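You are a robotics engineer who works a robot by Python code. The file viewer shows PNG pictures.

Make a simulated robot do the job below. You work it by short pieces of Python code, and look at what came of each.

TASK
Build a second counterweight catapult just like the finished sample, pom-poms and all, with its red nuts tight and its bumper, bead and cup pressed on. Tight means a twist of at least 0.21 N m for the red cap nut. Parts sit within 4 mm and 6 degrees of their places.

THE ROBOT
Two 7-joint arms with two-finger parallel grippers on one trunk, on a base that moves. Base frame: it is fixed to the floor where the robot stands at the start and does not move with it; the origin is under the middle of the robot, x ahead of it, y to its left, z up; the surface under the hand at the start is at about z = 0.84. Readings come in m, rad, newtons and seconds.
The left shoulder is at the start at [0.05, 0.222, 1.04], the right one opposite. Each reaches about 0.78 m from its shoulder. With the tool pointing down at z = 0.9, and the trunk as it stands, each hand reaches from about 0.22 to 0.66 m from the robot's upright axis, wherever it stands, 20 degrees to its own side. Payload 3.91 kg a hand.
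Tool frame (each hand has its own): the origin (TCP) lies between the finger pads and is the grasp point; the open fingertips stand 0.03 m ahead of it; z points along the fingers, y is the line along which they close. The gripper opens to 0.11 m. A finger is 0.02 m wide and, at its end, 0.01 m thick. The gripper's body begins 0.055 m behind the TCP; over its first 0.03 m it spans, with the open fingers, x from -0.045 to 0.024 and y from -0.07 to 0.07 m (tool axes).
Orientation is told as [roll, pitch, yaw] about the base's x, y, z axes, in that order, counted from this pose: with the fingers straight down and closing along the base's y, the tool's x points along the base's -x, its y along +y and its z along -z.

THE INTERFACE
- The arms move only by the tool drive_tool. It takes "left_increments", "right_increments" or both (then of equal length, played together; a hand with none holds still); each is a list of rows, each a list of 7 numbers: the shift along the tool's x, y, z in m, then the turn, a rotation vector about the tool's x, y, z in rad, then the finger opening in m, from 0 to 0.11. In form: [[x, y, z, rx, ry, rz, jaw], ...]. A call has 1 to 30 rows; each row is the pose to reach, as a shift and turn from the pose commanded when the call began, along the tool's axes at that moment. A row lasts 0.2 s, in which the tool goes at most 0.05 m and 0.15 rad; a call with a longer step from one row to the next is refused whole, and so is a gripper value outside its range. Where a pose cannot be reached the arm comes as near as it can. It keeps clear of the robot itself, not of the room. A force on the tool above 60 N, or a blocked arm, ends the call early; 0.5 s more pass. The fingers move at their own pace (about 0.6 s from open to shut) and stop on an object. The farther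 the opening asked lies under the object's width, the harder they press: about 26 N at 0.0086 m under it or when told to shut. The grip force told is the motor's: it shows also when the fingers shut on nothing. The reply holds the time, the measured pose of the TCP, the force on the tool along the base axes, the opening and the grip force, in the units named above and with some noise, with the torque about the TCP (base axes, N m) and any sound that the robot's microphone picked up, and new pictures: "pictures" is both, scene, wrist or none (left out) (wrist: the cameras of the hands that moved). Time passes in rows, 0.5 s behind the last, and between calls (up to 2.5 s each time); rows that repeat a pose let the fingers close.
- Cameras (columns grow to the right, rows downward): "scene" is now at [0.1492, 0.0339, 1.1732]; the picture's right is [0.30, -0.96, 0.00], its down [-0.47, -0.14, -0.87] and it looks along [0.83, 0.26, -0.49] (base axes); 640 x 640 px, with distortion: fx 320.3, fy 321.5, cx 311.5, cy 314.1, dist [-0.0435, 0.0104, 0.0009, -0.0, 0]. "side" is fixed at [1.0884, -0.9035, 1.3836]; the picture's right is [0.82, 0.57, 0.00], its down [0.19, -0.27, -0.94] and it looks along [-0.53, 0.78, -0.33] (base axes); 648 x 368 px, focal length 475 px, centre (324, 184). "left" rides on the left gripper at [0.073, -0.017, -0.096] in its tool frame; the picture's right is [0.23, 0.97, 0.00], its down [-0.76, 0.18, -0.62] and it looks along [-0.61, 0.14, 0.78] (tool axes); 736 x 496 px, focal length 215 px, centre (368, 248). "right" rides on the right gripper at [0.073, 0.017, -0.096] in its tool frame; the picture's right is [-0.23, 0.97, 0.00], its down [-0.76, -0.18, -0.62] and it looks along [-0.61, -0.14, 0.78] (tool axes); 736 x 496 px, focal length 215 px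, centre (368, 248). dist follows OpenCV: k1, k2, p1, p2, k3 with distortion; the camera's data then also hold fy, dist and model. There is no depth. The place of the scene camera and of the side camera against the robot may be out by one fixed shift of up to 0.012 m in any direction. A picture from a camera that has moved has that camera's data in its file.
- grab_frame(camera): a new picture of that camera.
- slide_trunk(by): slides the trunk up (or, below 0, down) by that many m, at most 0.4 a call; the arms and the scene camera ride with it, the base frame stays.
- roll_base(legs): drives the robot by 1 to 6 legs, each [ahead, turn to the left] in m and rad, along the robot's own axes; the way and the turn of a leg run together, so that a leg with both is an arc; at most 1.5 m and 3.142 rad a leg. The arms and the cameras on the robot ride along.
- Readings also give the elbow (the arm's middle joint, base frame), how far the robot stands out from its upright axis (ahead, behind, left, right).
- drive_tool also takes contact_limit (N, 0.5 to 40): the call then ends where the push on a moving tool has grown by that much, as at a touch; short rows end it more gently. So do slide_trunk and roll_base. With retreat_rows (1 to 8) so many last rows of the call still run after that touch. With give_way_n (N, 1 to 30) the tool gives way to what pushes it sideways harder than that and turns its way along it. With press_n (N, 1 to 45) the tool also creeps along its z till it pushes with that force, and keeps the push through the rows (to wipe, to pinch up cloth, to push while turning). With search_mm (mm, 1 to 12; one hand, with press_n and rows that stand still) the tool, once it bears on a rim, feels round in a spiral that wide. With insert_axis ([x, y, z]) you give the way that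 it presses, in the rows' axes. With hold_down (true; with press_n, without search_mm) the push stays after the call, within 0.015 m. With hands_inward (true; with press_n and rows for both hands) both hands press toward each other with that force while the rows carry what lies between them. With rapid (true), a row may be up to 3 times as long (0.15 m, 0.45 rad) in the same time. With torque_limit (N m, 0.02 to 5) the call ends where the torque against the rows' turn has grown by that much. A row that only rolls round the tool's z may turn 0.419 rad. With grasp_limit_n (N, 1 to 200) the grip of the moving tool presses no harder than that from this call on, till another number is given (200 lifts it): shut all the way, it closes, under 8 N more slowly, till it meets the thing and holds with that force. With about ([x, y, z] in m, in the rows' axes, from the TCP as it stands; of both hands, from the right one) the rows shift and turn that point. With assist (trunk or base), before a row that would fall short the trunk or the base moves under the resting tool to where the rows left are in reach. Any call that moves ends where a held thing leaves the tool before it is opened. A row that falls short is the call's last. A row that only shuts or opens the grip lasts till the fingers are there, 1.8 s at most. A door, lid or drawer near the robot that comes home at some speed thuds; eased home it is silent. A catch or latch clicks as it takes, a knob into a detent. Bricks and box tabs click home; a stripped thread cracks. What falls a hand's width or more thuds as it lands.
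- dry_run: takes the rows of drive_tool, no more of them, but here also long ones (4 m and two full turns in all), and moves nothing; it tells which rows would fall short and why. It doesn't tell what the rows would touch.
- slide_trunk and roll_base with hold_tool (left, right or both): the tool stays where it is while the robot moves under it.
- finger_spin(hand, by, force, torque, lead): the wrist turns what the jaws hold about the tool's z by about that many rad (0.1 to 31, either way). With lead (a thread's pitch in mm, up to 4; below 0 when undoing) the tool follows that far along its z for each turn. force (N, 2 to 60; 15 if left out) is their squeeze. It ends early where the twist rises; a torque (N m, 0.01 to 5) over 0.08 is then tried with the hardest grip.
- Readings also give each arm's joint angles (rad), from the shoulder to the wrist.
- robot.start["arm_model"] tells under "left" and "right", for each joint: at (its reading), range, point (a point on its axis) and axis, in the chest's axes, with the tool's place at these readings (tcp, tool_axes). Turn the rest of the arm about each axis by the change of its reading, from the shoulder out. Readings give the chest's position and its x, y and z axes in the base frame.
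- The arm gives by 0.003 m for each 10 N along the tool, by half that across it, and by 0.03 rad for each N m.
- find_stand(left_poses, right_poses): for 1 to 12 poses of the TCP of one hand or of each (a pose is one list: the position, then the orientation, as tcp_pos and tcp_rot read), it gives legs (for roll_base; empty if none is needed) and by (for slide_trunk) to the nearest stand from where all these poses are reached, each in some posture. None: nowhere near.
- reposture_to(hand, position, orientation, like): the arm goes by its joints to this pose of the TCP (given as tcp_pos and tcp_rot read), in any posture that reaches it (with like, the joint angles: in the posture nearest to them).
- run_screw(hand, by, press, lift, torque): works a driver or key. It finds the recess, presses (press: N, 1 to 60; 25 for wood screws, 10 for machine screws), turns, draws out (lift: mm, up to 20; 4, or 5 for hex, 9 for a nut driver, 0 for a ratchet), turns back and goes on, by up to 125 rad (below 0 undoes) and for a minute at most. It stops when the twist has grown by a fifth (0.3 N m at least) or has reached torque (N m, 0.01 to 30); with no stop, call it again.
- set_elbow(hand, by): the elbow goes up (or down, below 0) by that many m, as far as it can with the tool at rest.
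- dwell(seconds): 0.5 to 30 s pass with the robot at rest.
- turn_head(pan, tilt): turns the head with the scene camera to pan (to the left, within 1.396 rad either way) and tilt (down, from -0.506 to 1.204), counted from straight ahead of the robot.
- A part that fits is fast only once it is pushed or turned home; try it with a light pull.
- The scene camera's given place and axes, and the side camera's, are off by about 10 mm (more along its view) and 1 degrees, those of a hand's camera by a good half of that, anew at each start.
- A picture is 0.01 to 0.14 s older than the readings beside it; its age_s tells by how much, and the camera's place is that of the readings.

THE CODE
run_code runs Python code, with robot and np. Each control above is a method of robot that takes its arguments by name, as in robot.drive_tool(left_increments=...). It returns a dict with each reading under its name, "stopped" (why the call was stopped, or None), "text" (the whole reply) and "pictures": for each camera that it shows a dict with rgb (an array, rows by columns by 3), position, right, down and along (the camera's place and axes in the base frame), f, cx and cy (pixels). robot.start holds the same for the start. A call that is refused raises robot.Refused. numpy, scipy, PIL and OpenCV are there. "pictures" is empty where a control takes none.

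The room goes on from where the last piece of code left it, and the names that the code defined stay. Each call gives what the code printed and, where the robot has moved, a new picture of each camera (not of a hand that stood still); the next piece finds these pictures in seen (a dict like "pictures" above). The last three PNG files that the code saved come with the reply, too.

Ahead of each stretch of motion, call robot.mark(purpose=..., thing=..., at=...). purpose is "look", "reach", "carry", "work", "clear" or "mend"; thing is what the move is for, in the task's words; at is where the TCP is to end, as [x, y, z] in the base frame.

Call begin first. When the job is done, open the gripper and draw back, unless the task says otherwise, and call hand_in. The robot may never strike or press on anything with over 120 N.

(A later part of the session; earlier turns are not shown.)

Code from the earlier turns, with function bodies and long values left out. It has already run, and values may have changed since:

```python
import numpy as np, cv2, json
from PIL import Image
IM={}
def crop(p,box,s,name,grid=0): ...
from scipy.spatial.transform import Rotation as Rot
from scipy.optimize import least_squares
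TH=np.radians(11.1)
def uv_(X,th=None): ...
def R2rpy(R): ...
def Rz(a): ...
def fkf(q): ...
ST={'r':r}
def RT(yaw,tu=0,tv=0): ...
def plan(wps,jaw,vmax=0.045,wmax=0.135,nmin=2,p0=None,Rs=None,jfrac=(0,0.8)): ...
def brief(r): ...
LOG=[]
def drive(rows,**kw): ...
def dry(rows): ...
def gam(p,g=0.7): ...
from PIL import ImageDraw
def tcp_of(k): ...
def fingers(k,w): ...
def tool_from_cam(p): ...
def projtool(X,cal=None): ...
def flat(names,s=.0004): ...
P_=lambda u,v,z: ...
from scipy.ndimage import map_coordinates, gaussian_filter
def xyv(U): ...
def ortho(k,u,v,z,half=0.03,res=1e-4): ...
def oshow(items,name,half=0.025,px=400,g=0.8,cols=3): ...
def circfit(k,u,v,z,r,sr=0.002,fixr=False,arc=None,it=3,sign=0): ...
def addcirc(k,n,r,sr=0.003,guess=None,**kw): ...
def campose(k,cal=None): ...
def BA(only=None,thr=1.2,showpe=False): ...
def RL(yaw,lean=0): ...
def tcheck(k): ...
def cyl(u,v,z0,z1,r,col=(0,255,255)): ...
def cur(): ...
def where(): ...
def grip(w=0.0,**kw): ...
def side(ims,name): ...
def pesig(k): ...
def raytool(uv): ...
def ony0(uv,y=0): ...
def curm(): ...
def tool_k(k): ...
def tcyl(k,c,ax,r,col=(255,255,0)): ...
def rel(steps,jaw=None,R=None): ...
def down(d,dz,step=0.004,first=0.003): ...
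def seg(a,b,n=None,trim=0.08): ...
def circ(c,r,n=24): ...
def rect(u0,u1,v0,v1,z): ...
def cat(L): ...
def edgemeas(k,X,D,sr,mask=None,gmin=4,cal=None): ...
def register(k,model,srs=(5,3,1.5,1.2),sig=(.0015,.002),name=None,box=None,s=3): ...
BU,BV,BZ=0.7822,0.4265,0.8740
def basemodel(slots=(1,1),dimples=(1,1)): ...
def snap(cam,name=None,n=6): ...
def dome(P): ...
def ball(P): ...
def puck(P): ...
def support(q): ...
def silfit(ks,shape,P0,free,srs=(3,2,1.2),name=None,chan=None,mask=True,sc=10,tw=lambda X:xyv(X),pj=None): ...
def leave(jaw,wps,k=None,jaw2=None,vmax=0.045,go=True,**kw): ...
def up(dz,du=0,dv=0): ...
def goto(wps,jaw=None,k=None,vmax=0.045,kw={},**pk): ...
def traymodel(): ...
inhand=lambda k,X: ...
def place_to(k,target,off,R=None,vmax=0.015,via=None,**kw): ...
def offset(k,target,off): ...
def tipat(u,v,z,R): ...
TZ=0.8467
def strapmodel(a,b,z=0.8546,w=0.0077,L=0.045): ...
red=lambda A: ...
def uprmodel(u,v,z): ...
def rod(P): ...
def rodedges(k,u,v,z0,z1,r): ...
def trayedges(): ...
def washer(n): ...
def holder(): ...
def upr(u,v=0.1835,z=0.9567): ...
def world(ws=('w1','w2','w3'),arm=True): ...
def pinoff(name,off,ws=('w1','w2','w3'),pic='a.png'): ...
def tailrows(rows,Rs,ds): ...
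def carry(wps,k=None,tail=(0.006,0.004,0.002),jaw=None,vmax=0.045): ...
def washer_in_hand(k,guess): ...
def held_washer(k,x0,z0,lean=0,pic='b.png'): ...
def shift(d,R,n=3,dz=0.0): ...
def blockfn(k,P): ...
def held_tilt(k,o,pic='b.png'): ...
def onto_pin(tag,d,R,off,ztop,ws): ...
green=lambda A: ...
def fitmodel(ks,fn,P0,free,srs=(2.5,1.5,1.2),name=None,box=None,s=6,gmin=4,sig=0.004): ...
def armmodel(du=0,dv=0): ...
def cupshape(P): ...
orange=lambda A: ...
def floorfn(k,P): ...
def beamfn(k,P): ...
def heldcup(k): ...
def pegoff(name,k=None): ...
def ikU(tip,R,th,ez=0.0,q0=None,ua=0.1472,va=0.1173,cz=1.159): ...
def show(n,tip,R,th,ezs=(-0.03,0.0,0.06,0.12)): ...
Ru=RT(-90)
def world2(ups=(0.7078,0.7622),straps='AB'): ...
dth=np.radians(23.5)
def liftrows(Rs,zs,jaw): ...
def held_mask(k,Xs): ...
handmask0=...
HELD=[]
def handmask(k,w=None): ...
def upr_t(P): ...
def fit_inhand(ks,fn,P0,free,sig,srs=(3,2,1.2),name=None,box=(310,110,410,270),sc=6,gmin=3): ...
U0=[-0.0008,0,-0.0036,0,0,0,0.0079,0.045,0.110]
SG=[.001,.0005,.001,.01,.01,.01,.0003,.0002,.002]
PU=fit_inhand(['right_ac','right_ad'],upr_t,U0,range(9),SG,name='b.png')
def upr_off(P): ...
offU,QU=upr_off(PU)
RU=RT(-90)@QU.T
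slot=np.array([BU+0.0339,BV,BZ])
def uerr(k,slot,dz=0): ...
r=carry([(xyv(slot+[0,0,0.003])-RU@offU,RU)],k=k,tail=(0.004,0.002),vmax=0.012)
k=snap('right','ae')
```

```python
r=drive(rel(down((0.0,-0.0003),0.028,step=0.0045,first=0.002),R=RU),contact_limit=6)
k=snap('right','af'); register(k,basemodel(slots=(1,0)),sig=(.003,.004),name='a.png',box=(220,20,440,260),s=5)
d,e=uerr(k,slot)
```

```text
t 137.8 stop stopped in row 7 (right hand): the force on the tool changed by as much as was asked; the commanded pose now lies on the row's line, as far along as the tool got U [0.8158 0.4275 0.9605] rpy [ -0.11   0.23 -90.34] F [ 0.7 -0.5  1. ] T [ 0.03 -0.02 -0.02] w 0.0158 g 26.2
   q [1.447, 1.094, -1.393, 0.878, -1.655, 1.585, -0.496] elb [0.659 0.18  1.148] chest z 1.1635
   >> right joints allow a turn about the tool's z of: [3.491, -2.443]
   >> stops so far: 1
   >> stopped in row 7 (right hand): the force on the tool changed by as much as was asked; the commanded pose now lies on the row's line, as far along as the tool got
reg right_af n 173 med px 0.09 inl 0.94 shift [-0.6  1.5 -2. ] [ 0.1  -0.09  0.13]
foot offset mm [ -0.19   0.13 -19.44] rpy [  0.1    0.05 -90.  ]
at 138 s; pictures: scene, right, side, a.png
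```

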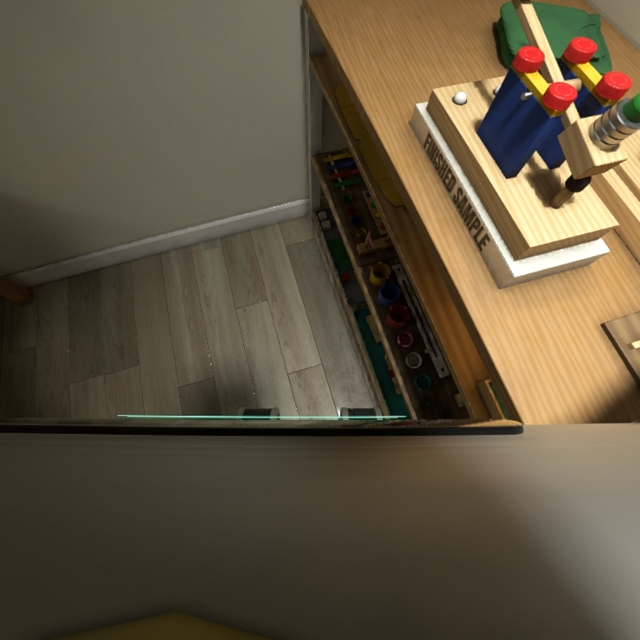

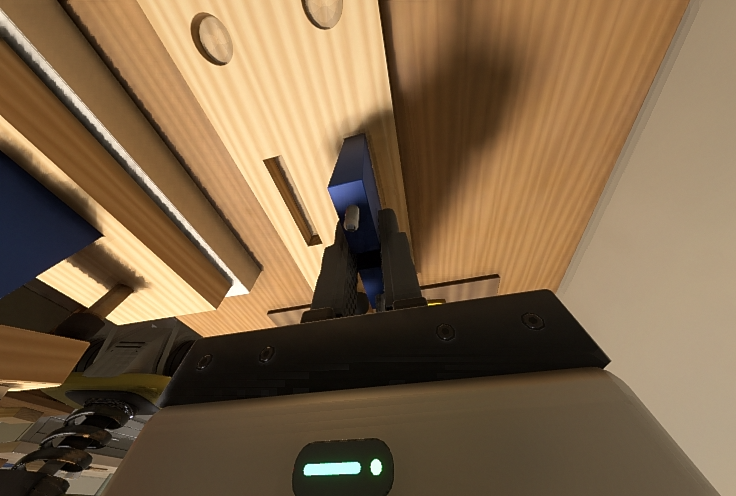

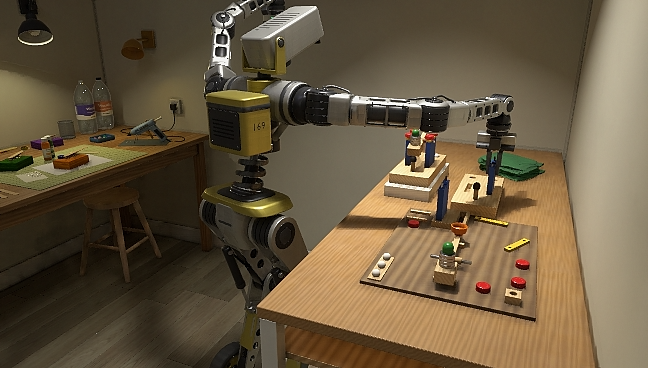

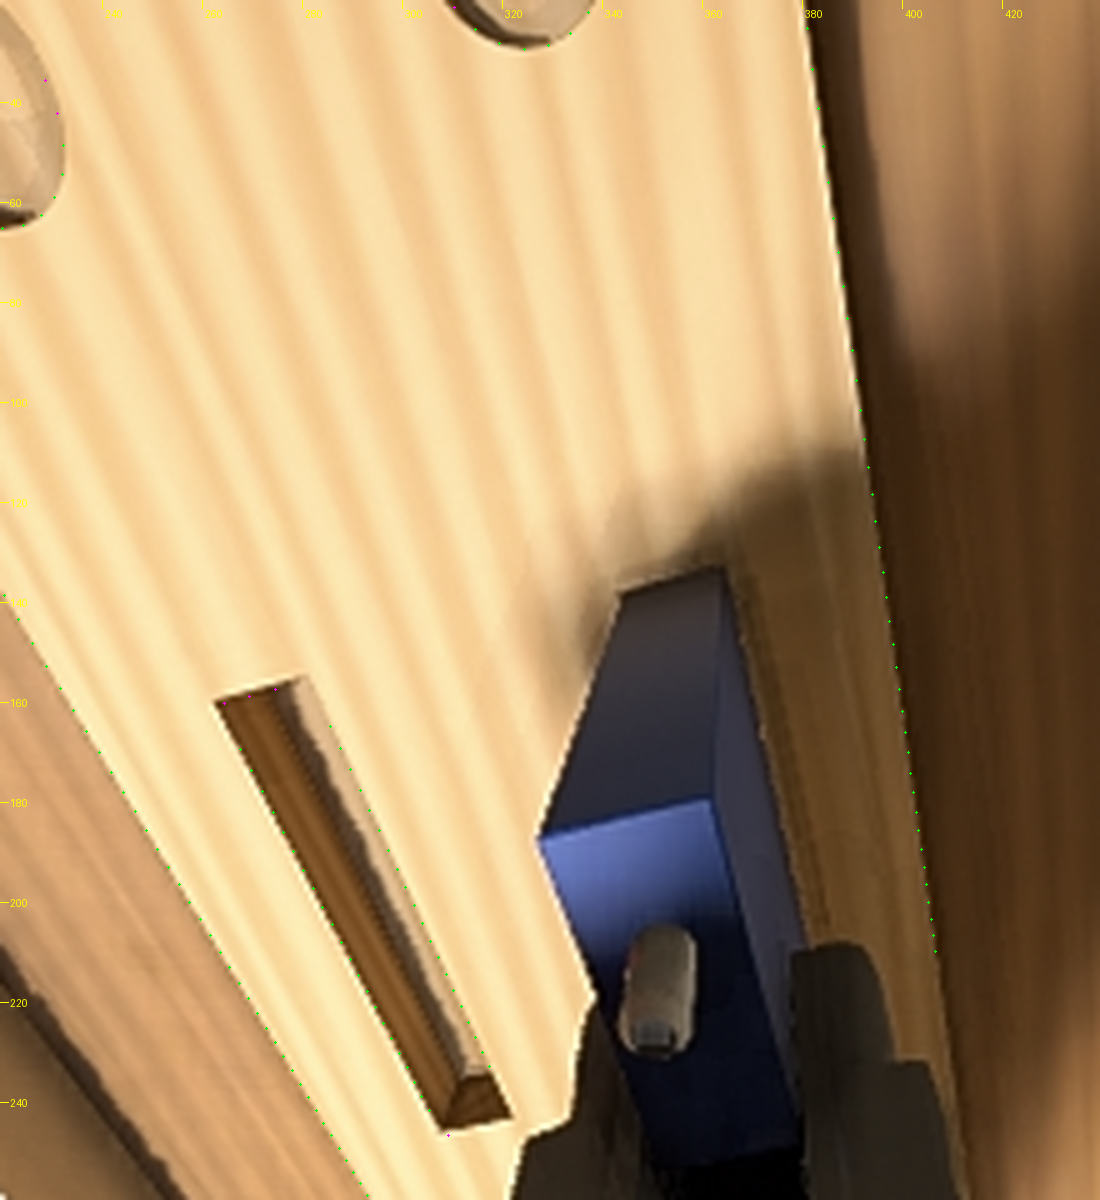

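```python
HELD[:]=[]
p0,Rs=tool_k(k)
W=[(p0+[0,0,0.055],Rs),(P_(0.790,0.37,1.030),Ru),(P_(0.715,0.215,1.028),Ru),(P_(0.7078,0.1835,1.005),Ru),(P_(0.7078,0.1835,0.9525),Ru)]
ST['jaw']=0.032
rows=[[0,0,0,0,0,0,0.032]]+plan(W,None,p0=p0,Rs=Rs,vmax=0.04)
for row in rows: print(np.round(uv_(p0+Rs@np.array(row[:3])),4))
d=dry(rows)
for th in (74,): show('u1',(0.7078,0.1835,0.9225),Ru,th); show('u1up',(0.7078,0.1835,0.99),Ru,th)
```

```text
[0.8157 0.4274 0.9604]
[0.8157 0.4274 0.9737]
[0.8157 0.4274 1.0034]
[0.8058 0.405  1.0259]
[0.7895 0.369  1.03  ]
[0.7714 0.3337 1.0299]
[0.7522 0.299  1.0297]
[0.7337 0.2639 1.0292]
[0.7185 0.2272 1.0284]
[0.7096 0.1914 1.0171]
[0.7078 0.1835 0.9843]
[0.7078 0.1835 0.9618]
[0.7078 0.1835 0.9525]
dry: 13 every row is in reach
u1       74 ['0.38/6', '0.48/4', '0.48/4', '0.42/2'] d 0.343 [ 0.67  2.14 -1.13  2.03 -1.3   1.06 -0.35]
u1up     74 ['0.15/6', '0.26/6', '0.47/2', '0.37/2'] d 0.346 [ 0.8   2.2  -1.01  2.02 -1.22  1.31 -0.38]
at 138 s; pictures: scene, side
```

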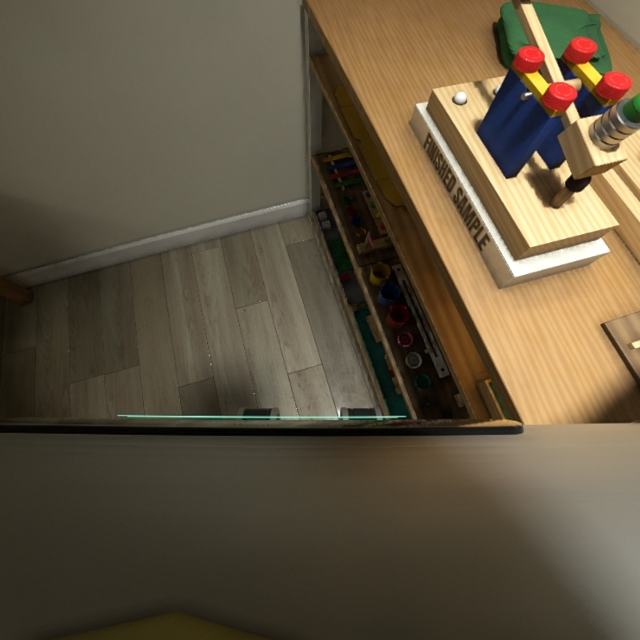

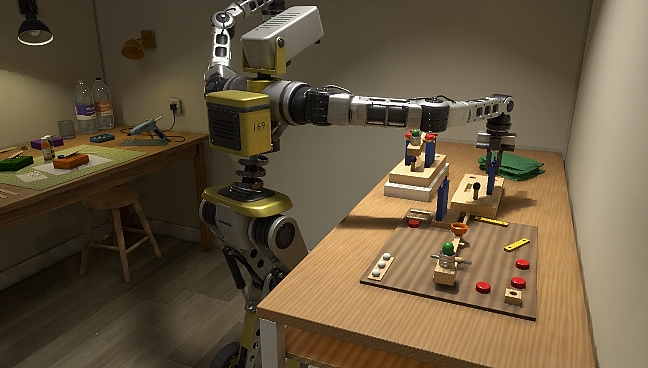

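```python
robot.mark(purpose="clear",thing="blue upright",at=list(map(float,p0)))
r=drive(rows[:1])
robot.mark(purpose="reach",thing="second blue upright",at=list(map(float,P_(0.7078,0.1835,0.9525))))
r=drive(rows[1:])
k=snap('right','ag'); register(k,world2(ups=(0.7078,)),sig=(.003,.004),name='a.png',box=(200,0,620,330))
d=offset(k,(0.7078,0.1835,0.9525),np.zeros(3))
```

```text
t 138.4 stop None U [0.8157 0.4276 0.9605] rpy [ -0.11   0.23 -90.34] F [-0.5  0.1  0.4] T [ 0.01 -0.01  0.03] w 0.0318 g 0.1
   q [1.447, 1.094, -1.393, 0.878, -1.655, 1.585, -0.496] elb [0.659 0.18  1.148] chest z 1.1636
   >> right joints allow a turn about the tool's z of: [3.491, -2.443]
   >> stops so far: 1
t 141.3 stop None U [0.7075 0.1839 0.9532] rpy [  0.06  -0.17 -90.23] F [-1.  -0.   0.4] T [-0.04 -0.    0.  ] w 0.0318 g 0.1
   q [1.485, 2.051, -1.581, 2.026, -1.574, 1.48, -0.298] elb [ 0.601 -0.086  1.17 ] chest z 1.1603
   >> right joints allow a turn about the tool's z of: [3.316, -2.618]
   >> stops so far: 1
reg right_ag n 309 med px 0.32 inl 0.7 shift [-0.1  0.1 -1.7] [-0.05 -0.01 -0.05]
offset mm [-0.  -0.2  0.3] rpy [  0.04  -0.21 -90.15]
at 141 s; pictures: scene, right, side, a.png
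```

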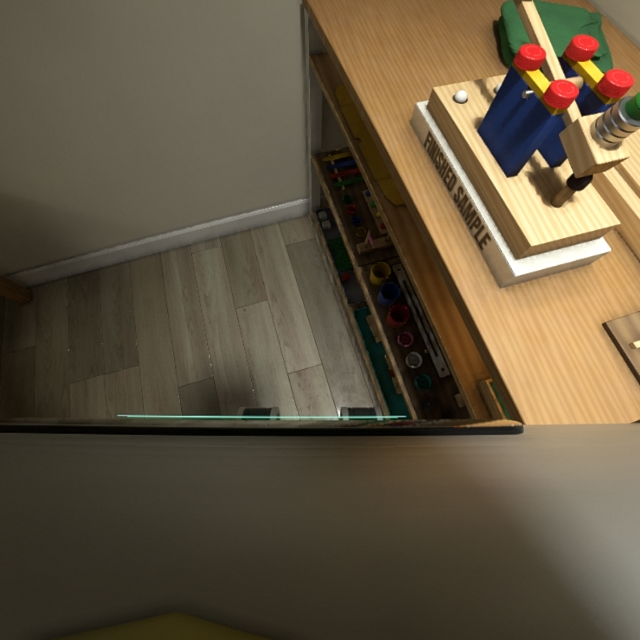

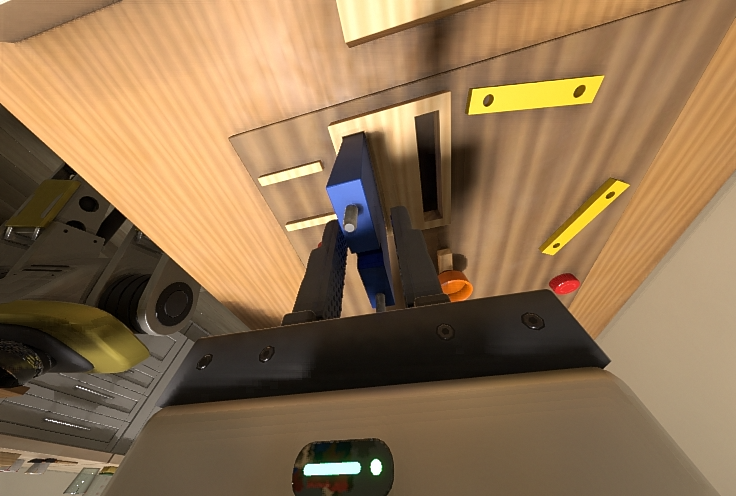

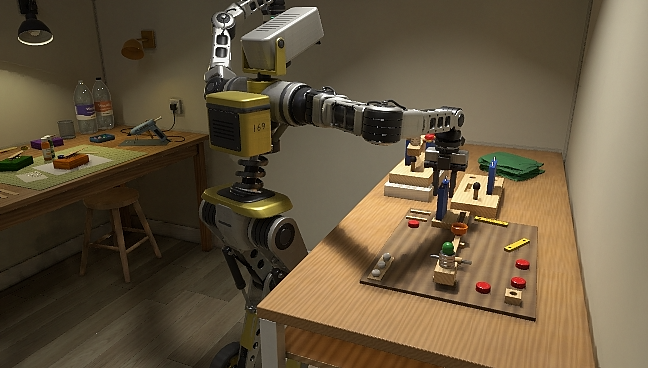

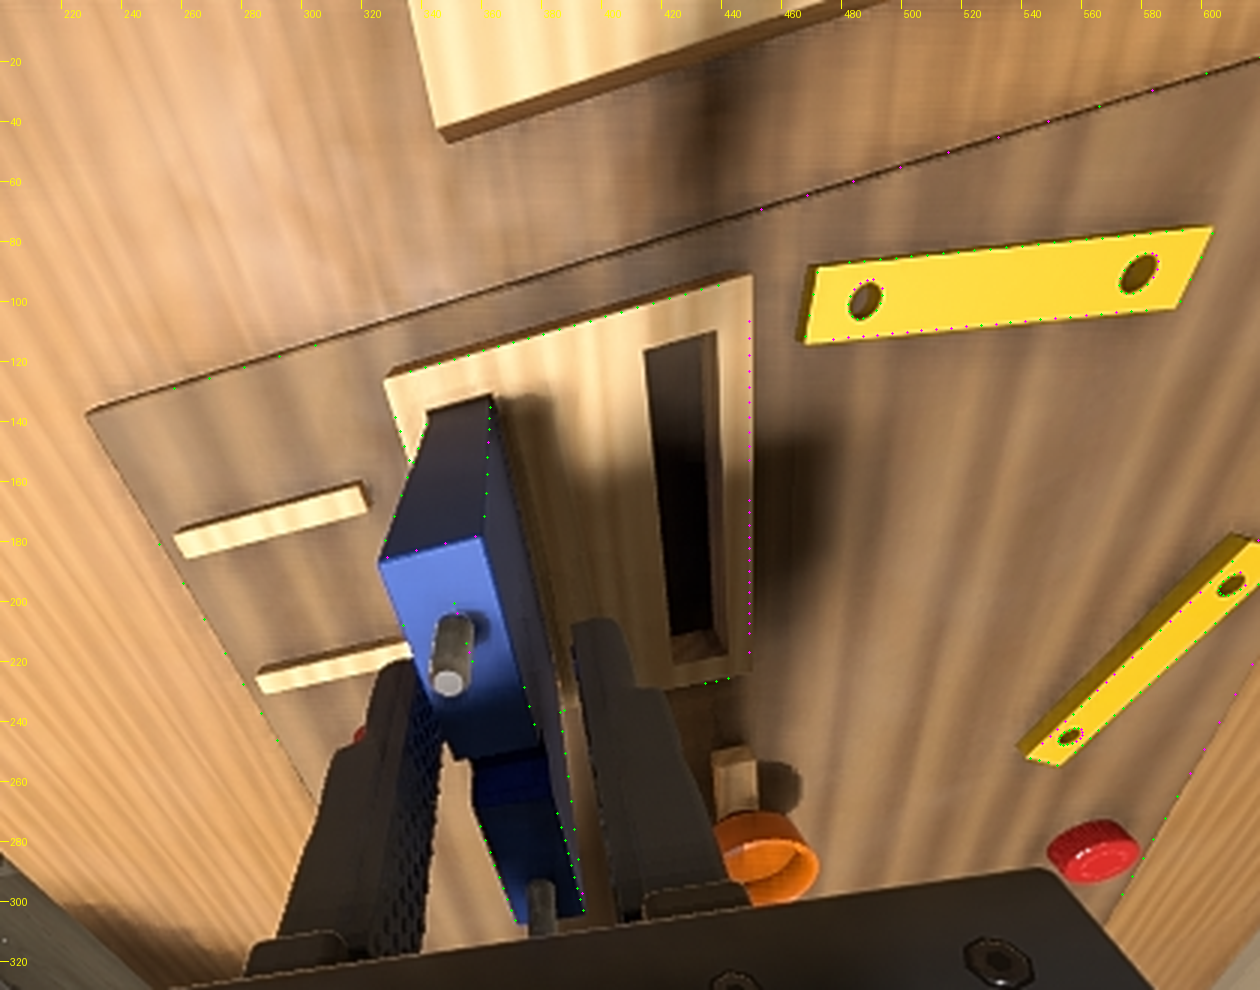

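```python
r=grip(0.0)
k=snap('right','ah'); register(k,world2(ups=()),sig=(.003,.004))
d=offset(k,(0.7078,0.1835,0.9525),np.zeros(3))
p0,Rs=tool_k(k)
offU=np.array([-(uv_(p0)[1]-0.1835),0,uv_(p0)[2]-TZ]); QU=np.eye(3); RU=RT(-90); print(offU)
slot=np.array([BU-0.0339,BV,BZ])
T=xyv(slot+[0,0,0.004])-RU@offU
robot.mark(purpose="carry",thing="second blue upright",at=list(map(float,T-[0,0,0.023])))
L=liftrows(Rs,[0.004,0.012,0.024],0.0)
p1=p0+[0,0,0.024]
W=[(p0+[0,0,0.042],Rs),(P_(0.712,0.225,1.010),RU),(P_(0.733,0.37,1.010),RU),(T+[0,0,0.018],RU),(T+[0,0,0.006],RU)]
R2=plan(W,0.0,p0=p1,Rs=Rs,vmax=0.04)
rows=L+[list(map(float,np.r_[np.array(x[:3])+np.array(L[-1][:3]),x[3:]])) for x in R2]
rows=tailrows(rows,Rs,(0.004,0.002))
for row in rows: print(np.round(uv_(p0+Rs@np.array(row[:3])),4))
d=dry(rows)
assert 'every row is in reach' in d['text'] and 0.014<r['right_gripper_width']<0.017
r=drive(rows)
k=snap('right','ai')
PU=fit_inhand([k],upr_t,U0,range(6),SG,name='b.png'); 
PU=fit_inhand([k],upr_t,np.r_[PU[:6],0.0078,0.045,0.1092],range(6),SG,name='b.png'); offU,QU=upr_off(PU); print(offU)
HELD[:]=[np.array([(x,y,z) for x in (-.047,.047) for y in (-.0095,.0095) for z in (-.005,.109)])]
register(k,cat([*zip(*[basemodel(slots=(0,0))])]) if False else basemodel(slots=(0,0)),sig=(.003,.004),name='a.png',box=(240,0,560,300),s=4)
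d,e=uerr(k,slot)
```

```text
t 141.8 stop None U [0.7081 0.1843 0.9523] rpy [  0.06  -0.17 -90.23] F [ 0.9 -0.6  0.6] T [ 0.05 -0.01 -0.01] w 0.0157 g 26.0
   q [1.485, 2.051, -1.581, 2.025, -1.574, 1.48, -0.302] elb [ 0.601 -0.086  1.17 ] chest z 1.1603
   >> right joints allow a turn about the tool's z of: [3.316, -2.618]
   >> stops so far: 1
reg right_ah n 237 med px 0.36 inl 0.76 shift [ 1.1  1.1 -0.8] [0.05 0.1  0.06]
offset mm [ 0.9 -0.2  0.5] rpy [ -0.14  -0.16 -90.13]
[0.0002 0.     0.1063]
[0.7087 0.1833 0.957 ]
[0.7087 0.1833 0.965 ]
[0.7087 0.1833 0.977 ]
[0.7087 0.1833 0.9891]
[0.7098 0.2005 1.006 ]
[0.7133 0.2363 1.01  ]
[0.7178 0.2723 1.01  ]
[0.7227 0.3083 1.01  ]
[0.7283 0.3442 1.01  ]
[0.7352 0.3799 1.0098]
[0.7438 0.4113 1.0075]
[0.7483 0.4263 0.9988]
[0.7483 0.4263 0.9903]
[0.7483 0.4263 0.9863]
[0.7483 0.4263 0.9843]
dry: 15 every row is in reach
t 145.1 stop None U [0.7477 0.4254 0.984 ] rpy [ -0.06   0.11 -90.11] F [ 1.1  1.2 -1.1] T [ 0.01 -0.02  0.01] w 0.0157 g 25.7
   q [1.477, 1.213, -1.407, 1.285, -1.623, 1.634, -0.209] elb [0.669 0.149 1.159] chest z 1.1654
   >> right joints allow a turn about the tool's z of: [3.142, -2.793]
   >> stops so far: 1
inhand [-0.0008  0.0002 -0.0029 -0.001   0.0059 -0.0125  0.0079  0.045   0.11  ] med 0.12 n 108
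inhand [-0.0007 -0.0001 -0.0027 -0.0058  0.0212 -0.0031  0.0078  0.045   0.1092] med 0.23 n 111
[0.0016 0.0006 0.1065]
reg right_ai n 73 med px 0.1 inl 0.9 shift [ 0.   1.8 -1.8] [-0.23 -0.03  0.08]
foot offset mm [0.37 1.72 4.5 ] rpy [  0.3    1.18 -89.88]
at 145 s; pictures: scene, right, side, b.png, a.png
```

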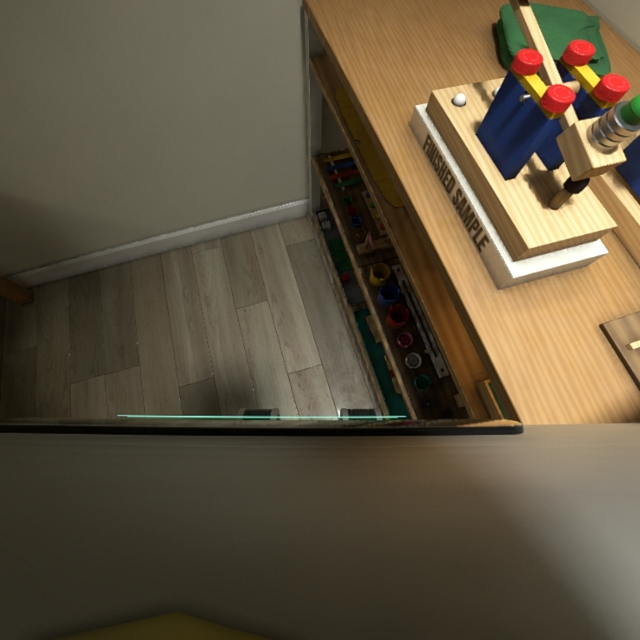

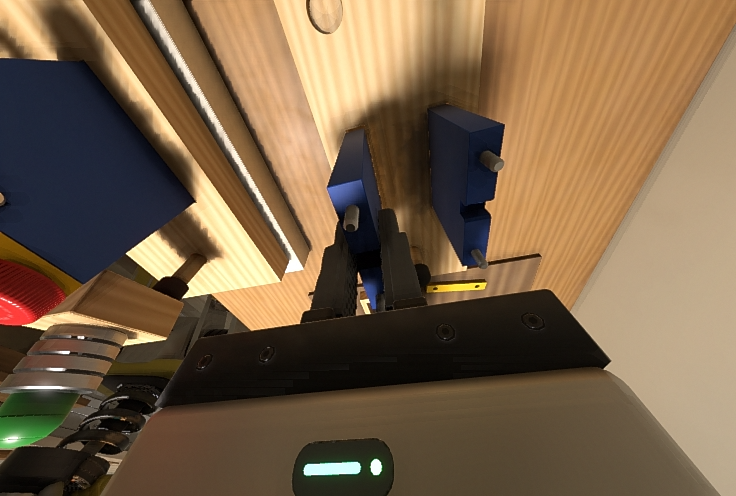

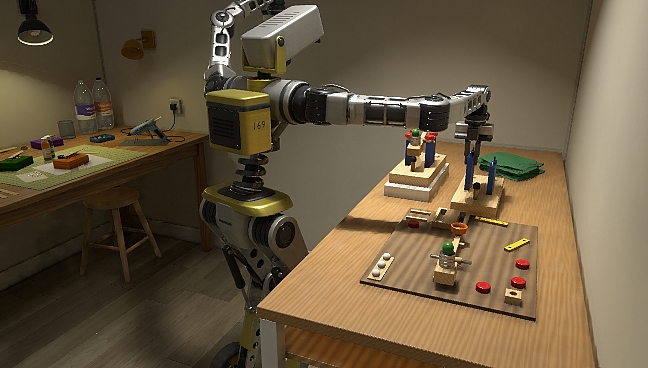

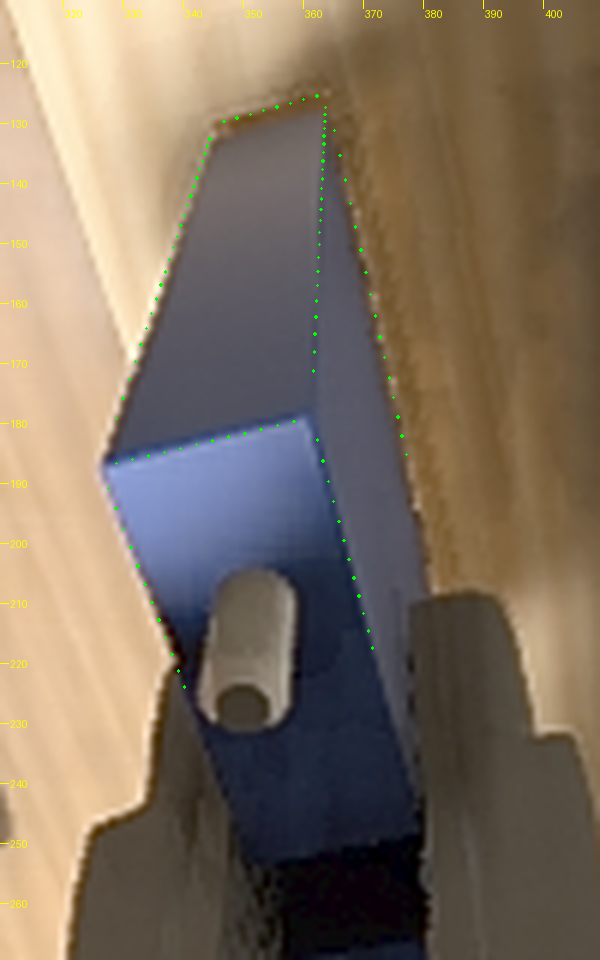

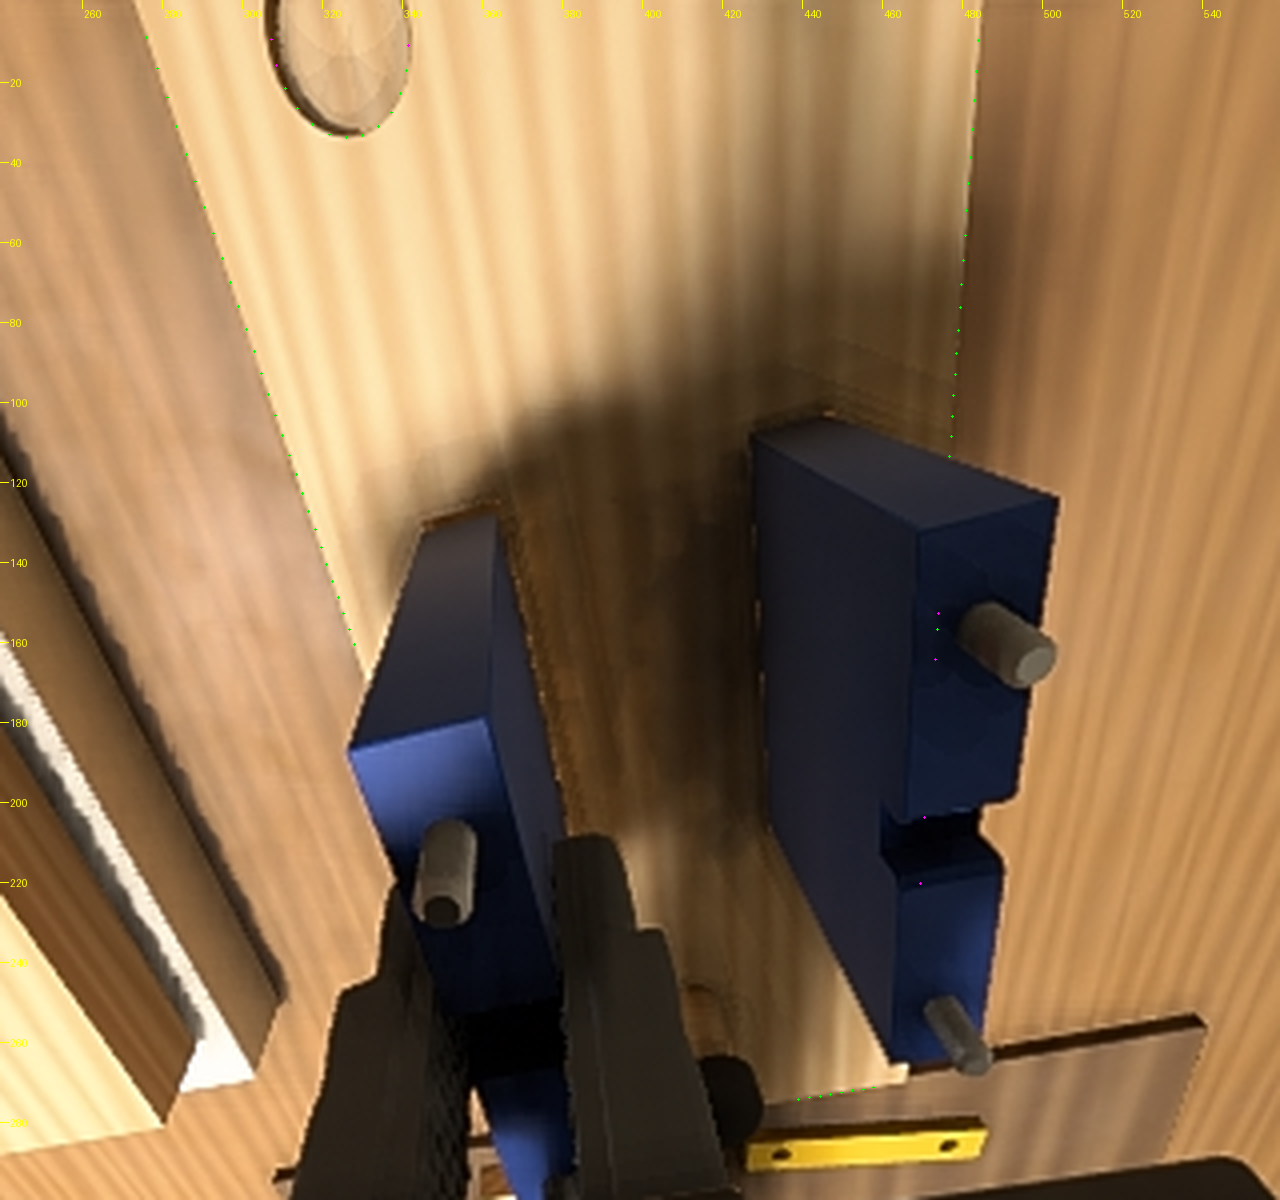

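```python
def chanimg(k,f,nm):
    A=IM[k]['rgb'].astype(np.float32); kk=k+nm; IM[kk]=dict(IM[k]); IM[kk]['rgb']=np.clip(128+f(A),0,255)[...,None].repeat(3,2).astype(np.uint8); return kk
blue=lambda A:A[...,2]-A[...,0]
def upr_t2(P):
    L=upr_t(P); return [L[0],L[1],L[2],L[3],L[5],L[6]]
for kk in ['right_ae','right_ad','right_ai']:
    kb=chanimg(kk,blue,'_b')
    Pq=fit_inhand([kb],upr_t2,[0,0,-0.003,0,0,0,0.0078,0.045,0.1092],range(6),SG,srs=(2.5,1.5,1.0),name='b.png',sc=7); print(kk,upr_off(Pq)[0])
PU2=fit_inhand([k],upr_t,Pq,range(6),SG,srs=(1.0,0.8),name='c.png',sc=7); print(upr_off(PU2)[0])
def jm(*ms): return np.vstack([m[0] for m in ms]),np.vstack([m[1] for m in ms])
register(k,jm(basemodel(slots=(0,0)),cat(upr(BU+.0339,BV,0.9638))),sig=(.003,.004),name='a.png',box=(240,0,560,300),s=4)
for P in (Pq,PU2):
    offU,QU=upr_off(P); d,e=uerr(k,slot)
```

```text
inhand [-0.0011 -0.0002 -0.0019 -0.0035 -0.0024  0.0004  0.0078  0.045   0.1092] med 0.12 n 86
right_ae [-0.0014  0.0002  0.1073]
inhand [-0.0011 -0.0002 -0.0016 -0.004  -0.0046  0.0015  0.0078  0.045   0.1092] med 0.15 n 85
right_ad [-0.0016  0.0002  0.1076]
inhand [-0.0003  0.0001 -0.0035  0.0004  0.0026 -0.0037  0.0078  0.045   0.1092] med 0.13 n 88
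right_ai [-0.      0.      0.1057]
inhand [-0.0005  0.0003 -0.0037 -0.0019  0.0083 -0.0113  0.0078  0.045   0.1092] med 0.09 n 106
[0.0004 0.0005 0.1055]
reg right_ai n 137 med px 0.18 inl 0.85 shift [ 0.4  1.3 -1.7] [-0.16  0.06  0.11]
foot offset mm [-0.07 -0.17  5.31] rpy [ -0.15   0.19 -89.81]
foot offset mm [0.43 0.31 5.55] rpy [ -0.01   0.51 -89.38]
at 145 s; pictures: b.png, c.png, a.png
```

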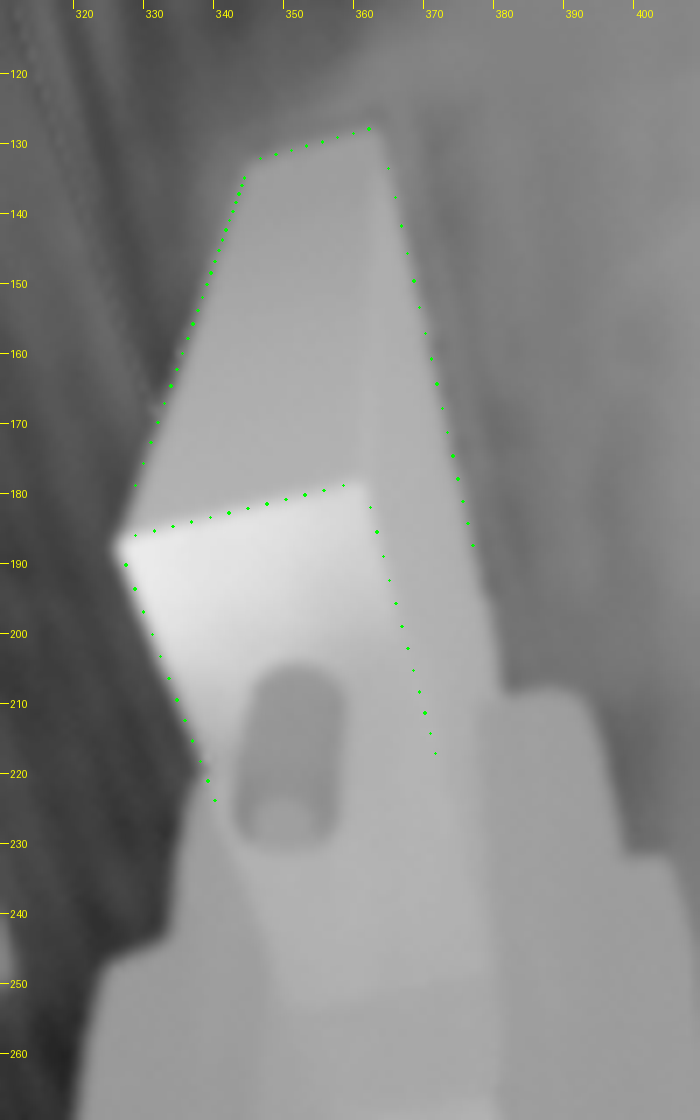

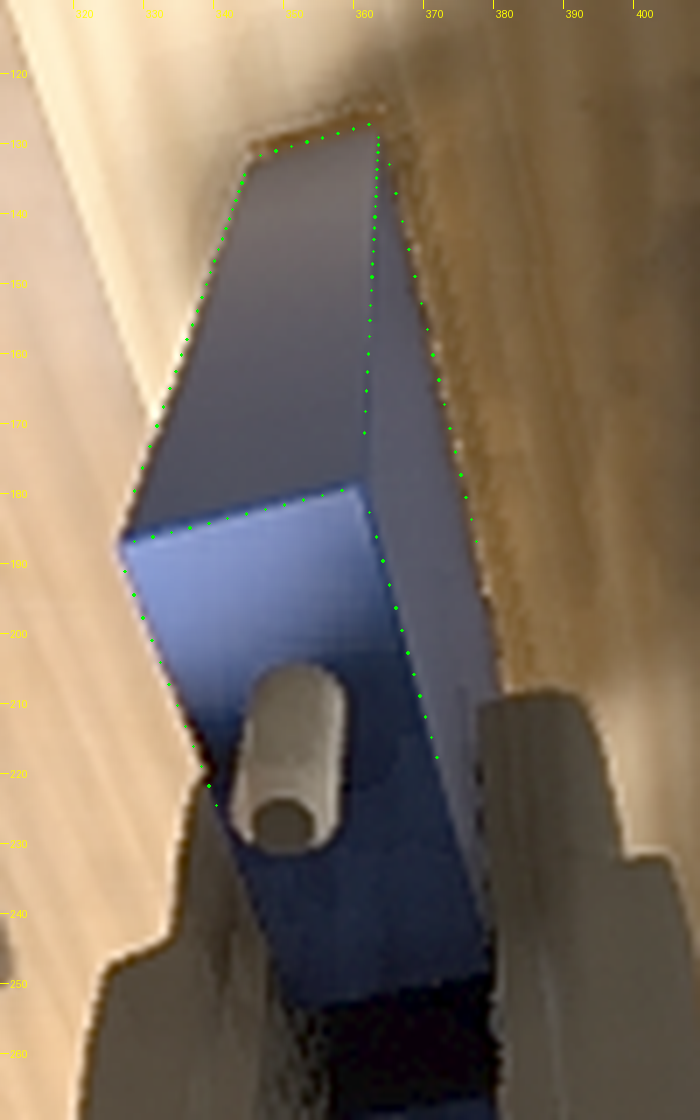

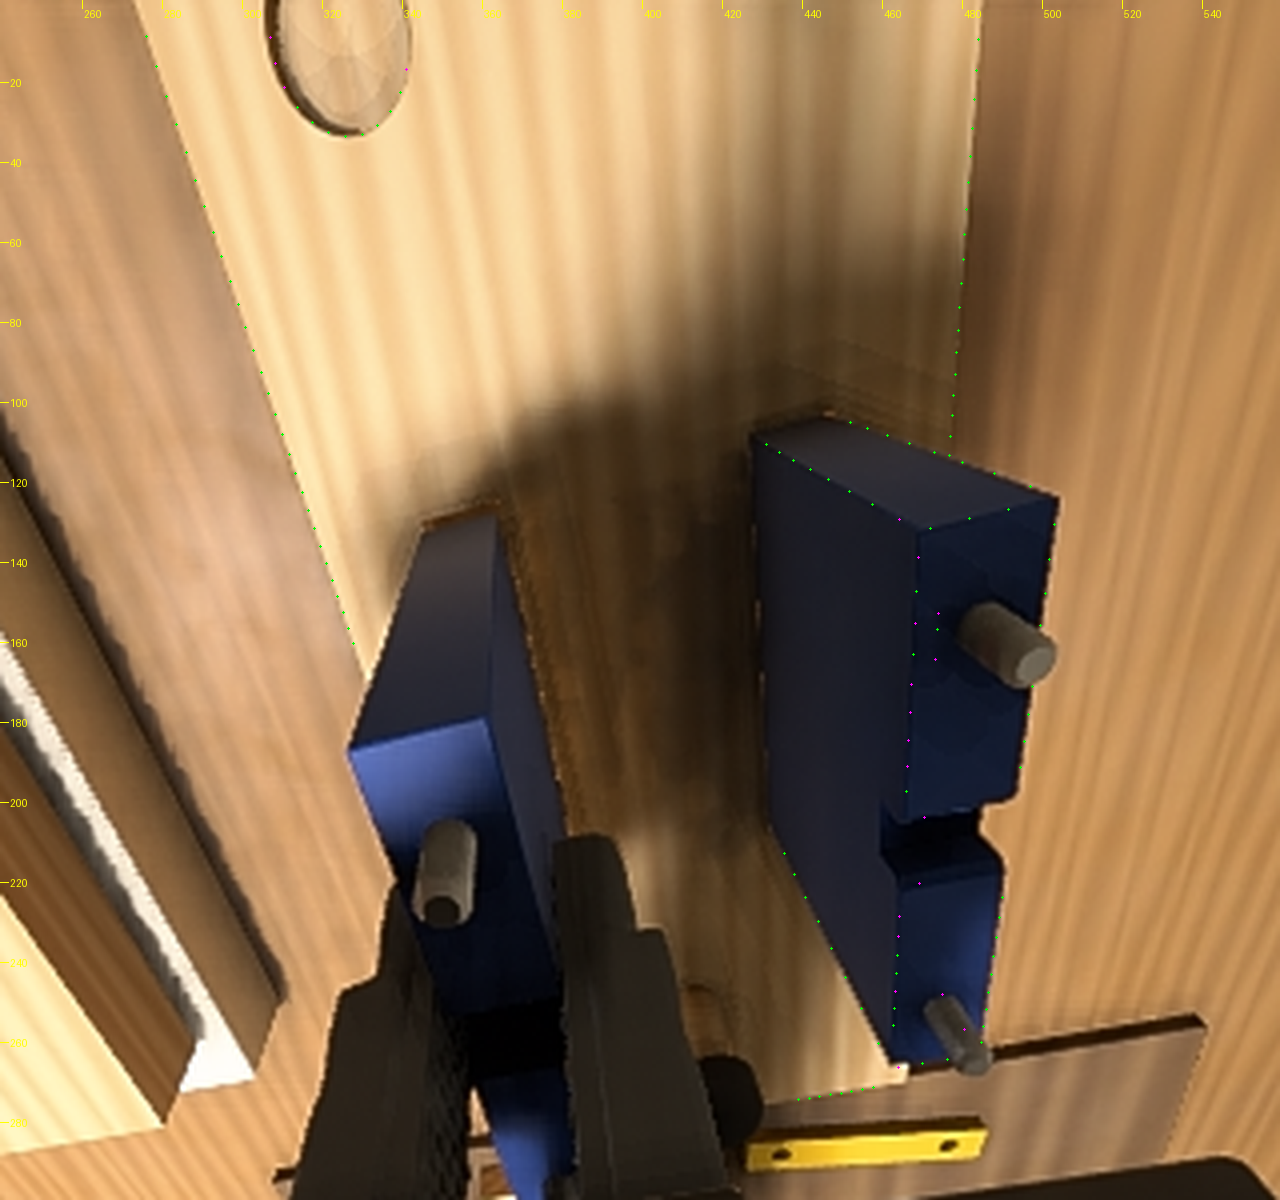

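```python
offU=np.array([0.0001,0.0002,0.1057]); QU=np.eye(3)
rows=rel(down((-0.0001,0.0),0.029,step=0.0045,first=0.002),R=RU)
for x in rows: x[5]=0.003
r=drive(rows,contact_limit=6)
k=snap('right','aj'); register(k,jm(basemodel(slots=(0,0)),cat(upr(BU+.0339,BV,0.9638))),sig=(.003,.004),name='a.png',box=(240,0,560,300),s=4)
d,e=uerr(k,slot)
```

```text
t 146.9 stop stopped in row 6 (right hand): the force on the tool changed by as much as was asked; the commanded pose now lies on the row's line, as far along as the tool got U [0.747  0.4266 0.9716] rpy [  0.06   0.11 -90.11] F [0.  0.7 0.5] T [ 0.03 -0.04  0.03] w 0.0158 g 26.2
   q [1.447, 1.215, -1.41, 1.286, -1.625, 1.599, -0.208] elb [0.667 0.15  1.153] chest z 1.1654
   >> right joints allow a turn about the tool's z of: [3.142, -2.793]
   >> stops so far: 1
   >> stopped in row 6 (right hand): the force on the tool changed by as much as was asked; the commanded pose now lies on the row's line, as far along as the tool got
reg right_aj n 161 med px 0.18 inl 0.84 shift [ 1.   1.7 -1.3] [-0.14 -0.09  0.2 ]
foot offset mm [-0.02 -0.17 -8.59] rpy [  0.04   0.   -89.87]
at 147 s; pictures: scene, right, side, a.png
```

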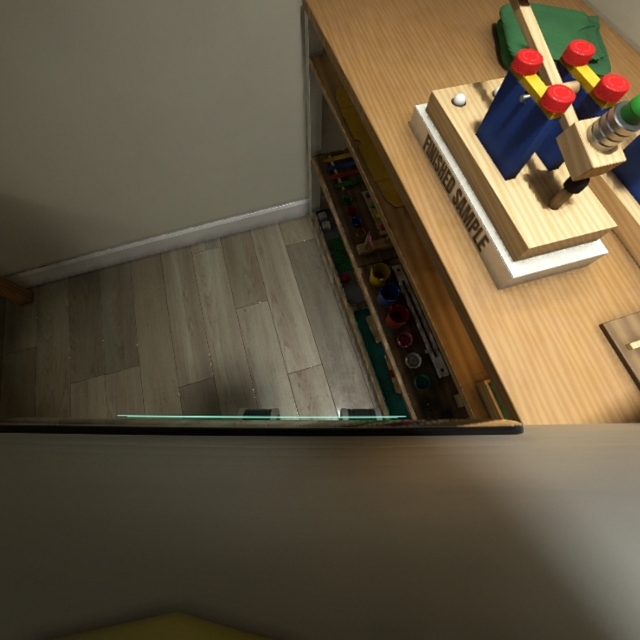

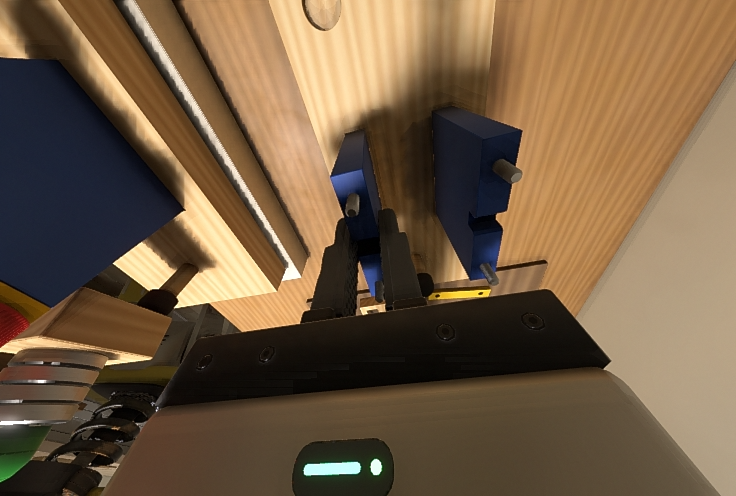

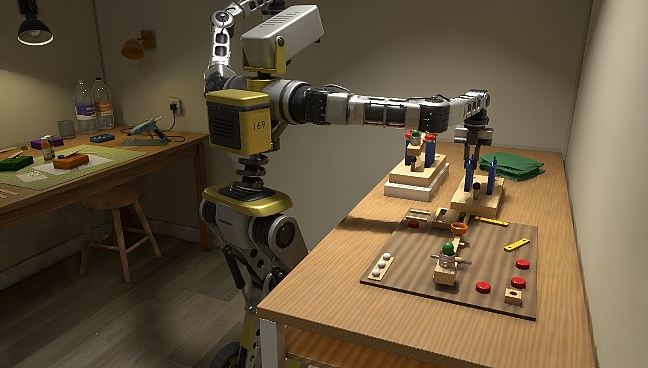

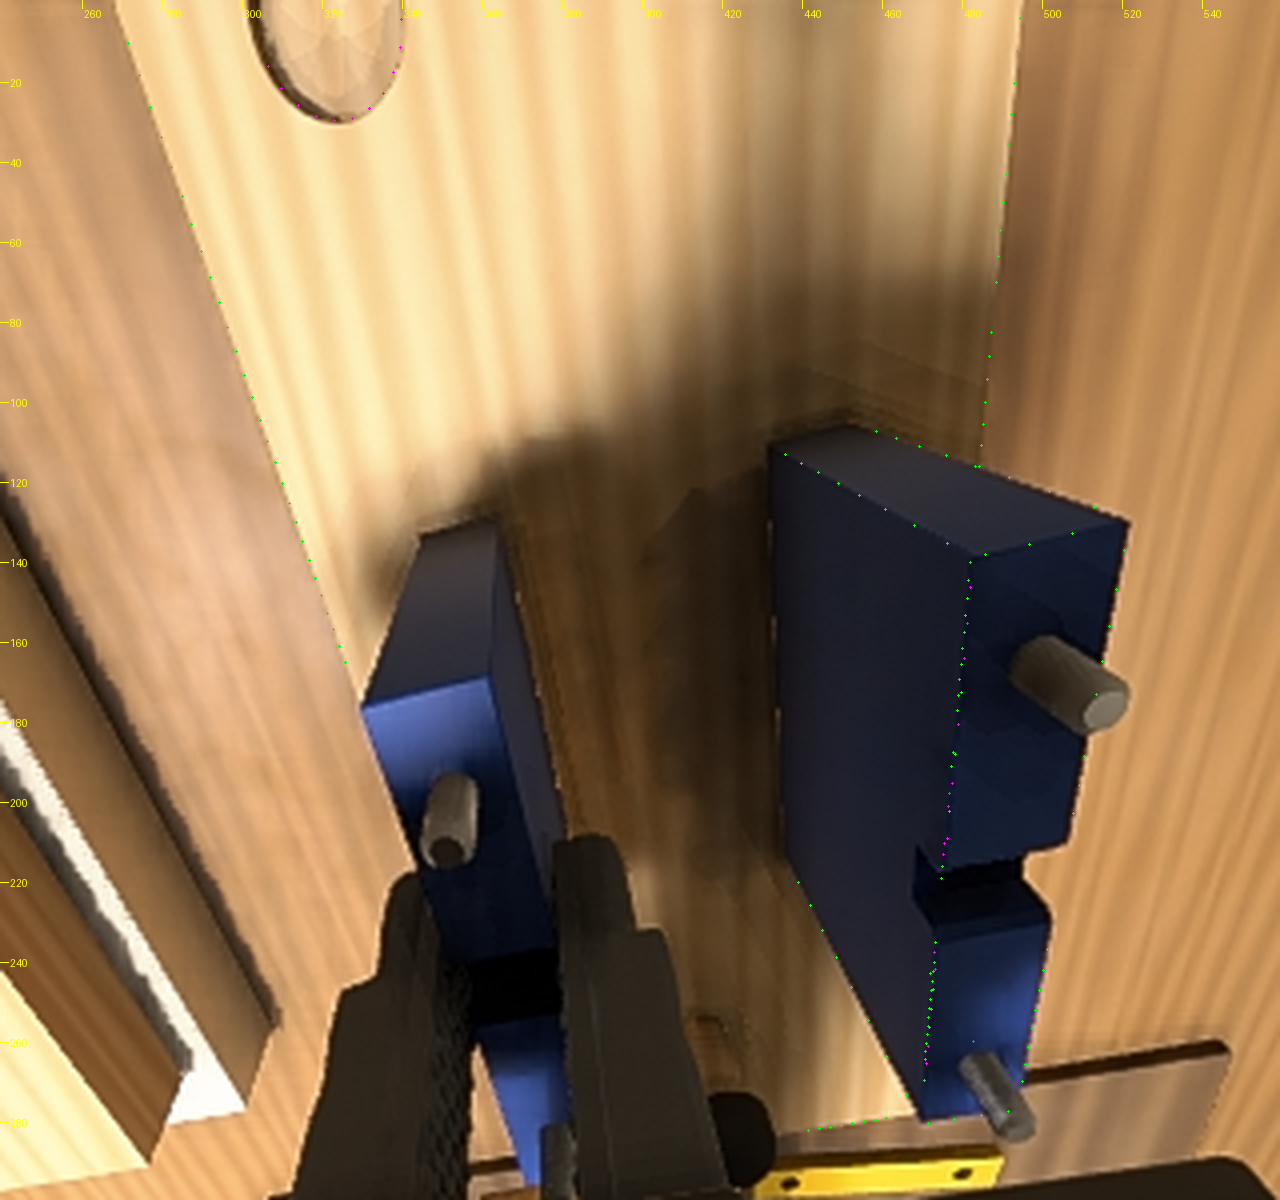

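```python
print(r['text'])
def upr_w(k,P):
    u,v,z,ru,rv,rz=P; Q=Rot.from_rotvec([ru,rv,rz]).as_matrix(); o=np.array([u,v,z]); T=lambda X:np.array(X)@Q.T+o
    hw,hl=0.0078,0.045
    L=[seg(T((-hw,hl,0)),T((hw,hl,0)),n=12)]
    for s in (-1,1):
        L.append(seg(T((s*hw,hl,0)),T((s*hw,hl,-0.085)),n=24))
        L.append(seg(T((s*hw,hl,0)),T((s*hw,0.022,0)),n=12))
    L.append(seg(T((-hw,hl,BZ-z)),T((hw,hl,BZ-z)),n=10))
    return L
HELD[:]=[]
Pn=fitmodel([k],upr_w,[BU-.0339,BV,0.9638,0,0,0],range(6),srs=(3,2,1.2),name='a.png',box=(310,110,410,270),sig=[.001,.001,.01,.01,.01,.01])
ks=snap('side','aj',4); crop(IM[ks],(430,110,530,220),9,'b.png')
ks=snap('scene','aj',4); crop(IM[ks],(540,60,640,240),6,'c.png')
```

```text
time_s: 146.9
left_tcp_pos: [-0.1946, 0.6287, 1.3132]
left_tcp_rot: [0.0, 0.0, 1.486]
left_wrist_force: [-0.1, -0.3, 0.1]
left_wrist_torque: [0.01, 0.0, 0.01]
left_gripper_width: 0.1099
left_grip_force: 0.0
left_joint angles: [-0.562, 2.552, 0.805, 0.909, 2.251, -1.99, 0.145]
left_elbow: [-0.2371, 0.3724, 1.3735]
right_tcp_pos: [0.6509, 0.5624, 0.9716]
right_tcp_rot: [0.001, 0.002, -1.379]
right_wrist_force: [-0.1, 0.7, 0.5]
right_wrist_torque: [0.04, -0.03, 0.03]
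right_gripper_width: 0.0158
right_grip_force: 26.2
right_joint angles: [1.447, 1.215, -1.41, 1.286, -1.625, 1.599, -0.208]
right_elbow: [0.6259, 0.2752, 1.1529]
right joints allow a turn about the tool's z of: [3.142, -2.793]
trunk travel left (down, up): [-0.408, 0.075]
robot x, y, heading: [0.1194, 0.1457, 1.485]
stands out: [0.561, 0.293, 0.447, 0.555]
chest position: [0.1191, 0.145, 1.1654]
chest axes: [[0.0839, 0.9965, 0.0], [-0.9965, 0.0839, 0.0], [0.0, 0.0, 1.0]]
head pan, tilt: [0.002, 1.197]
stops so far: 1
stopped in row 6 (right hand): the force on the tool changed by as much as was asked; the commanded pose now lies on the row's line, as far along as the tool got
fit [ 0.7485  0.4259  0.9625  0.0174 -0.0152  0.0217] med 0.09 n 97
at 147 s; pictures: a.png, b.png, c.png
```

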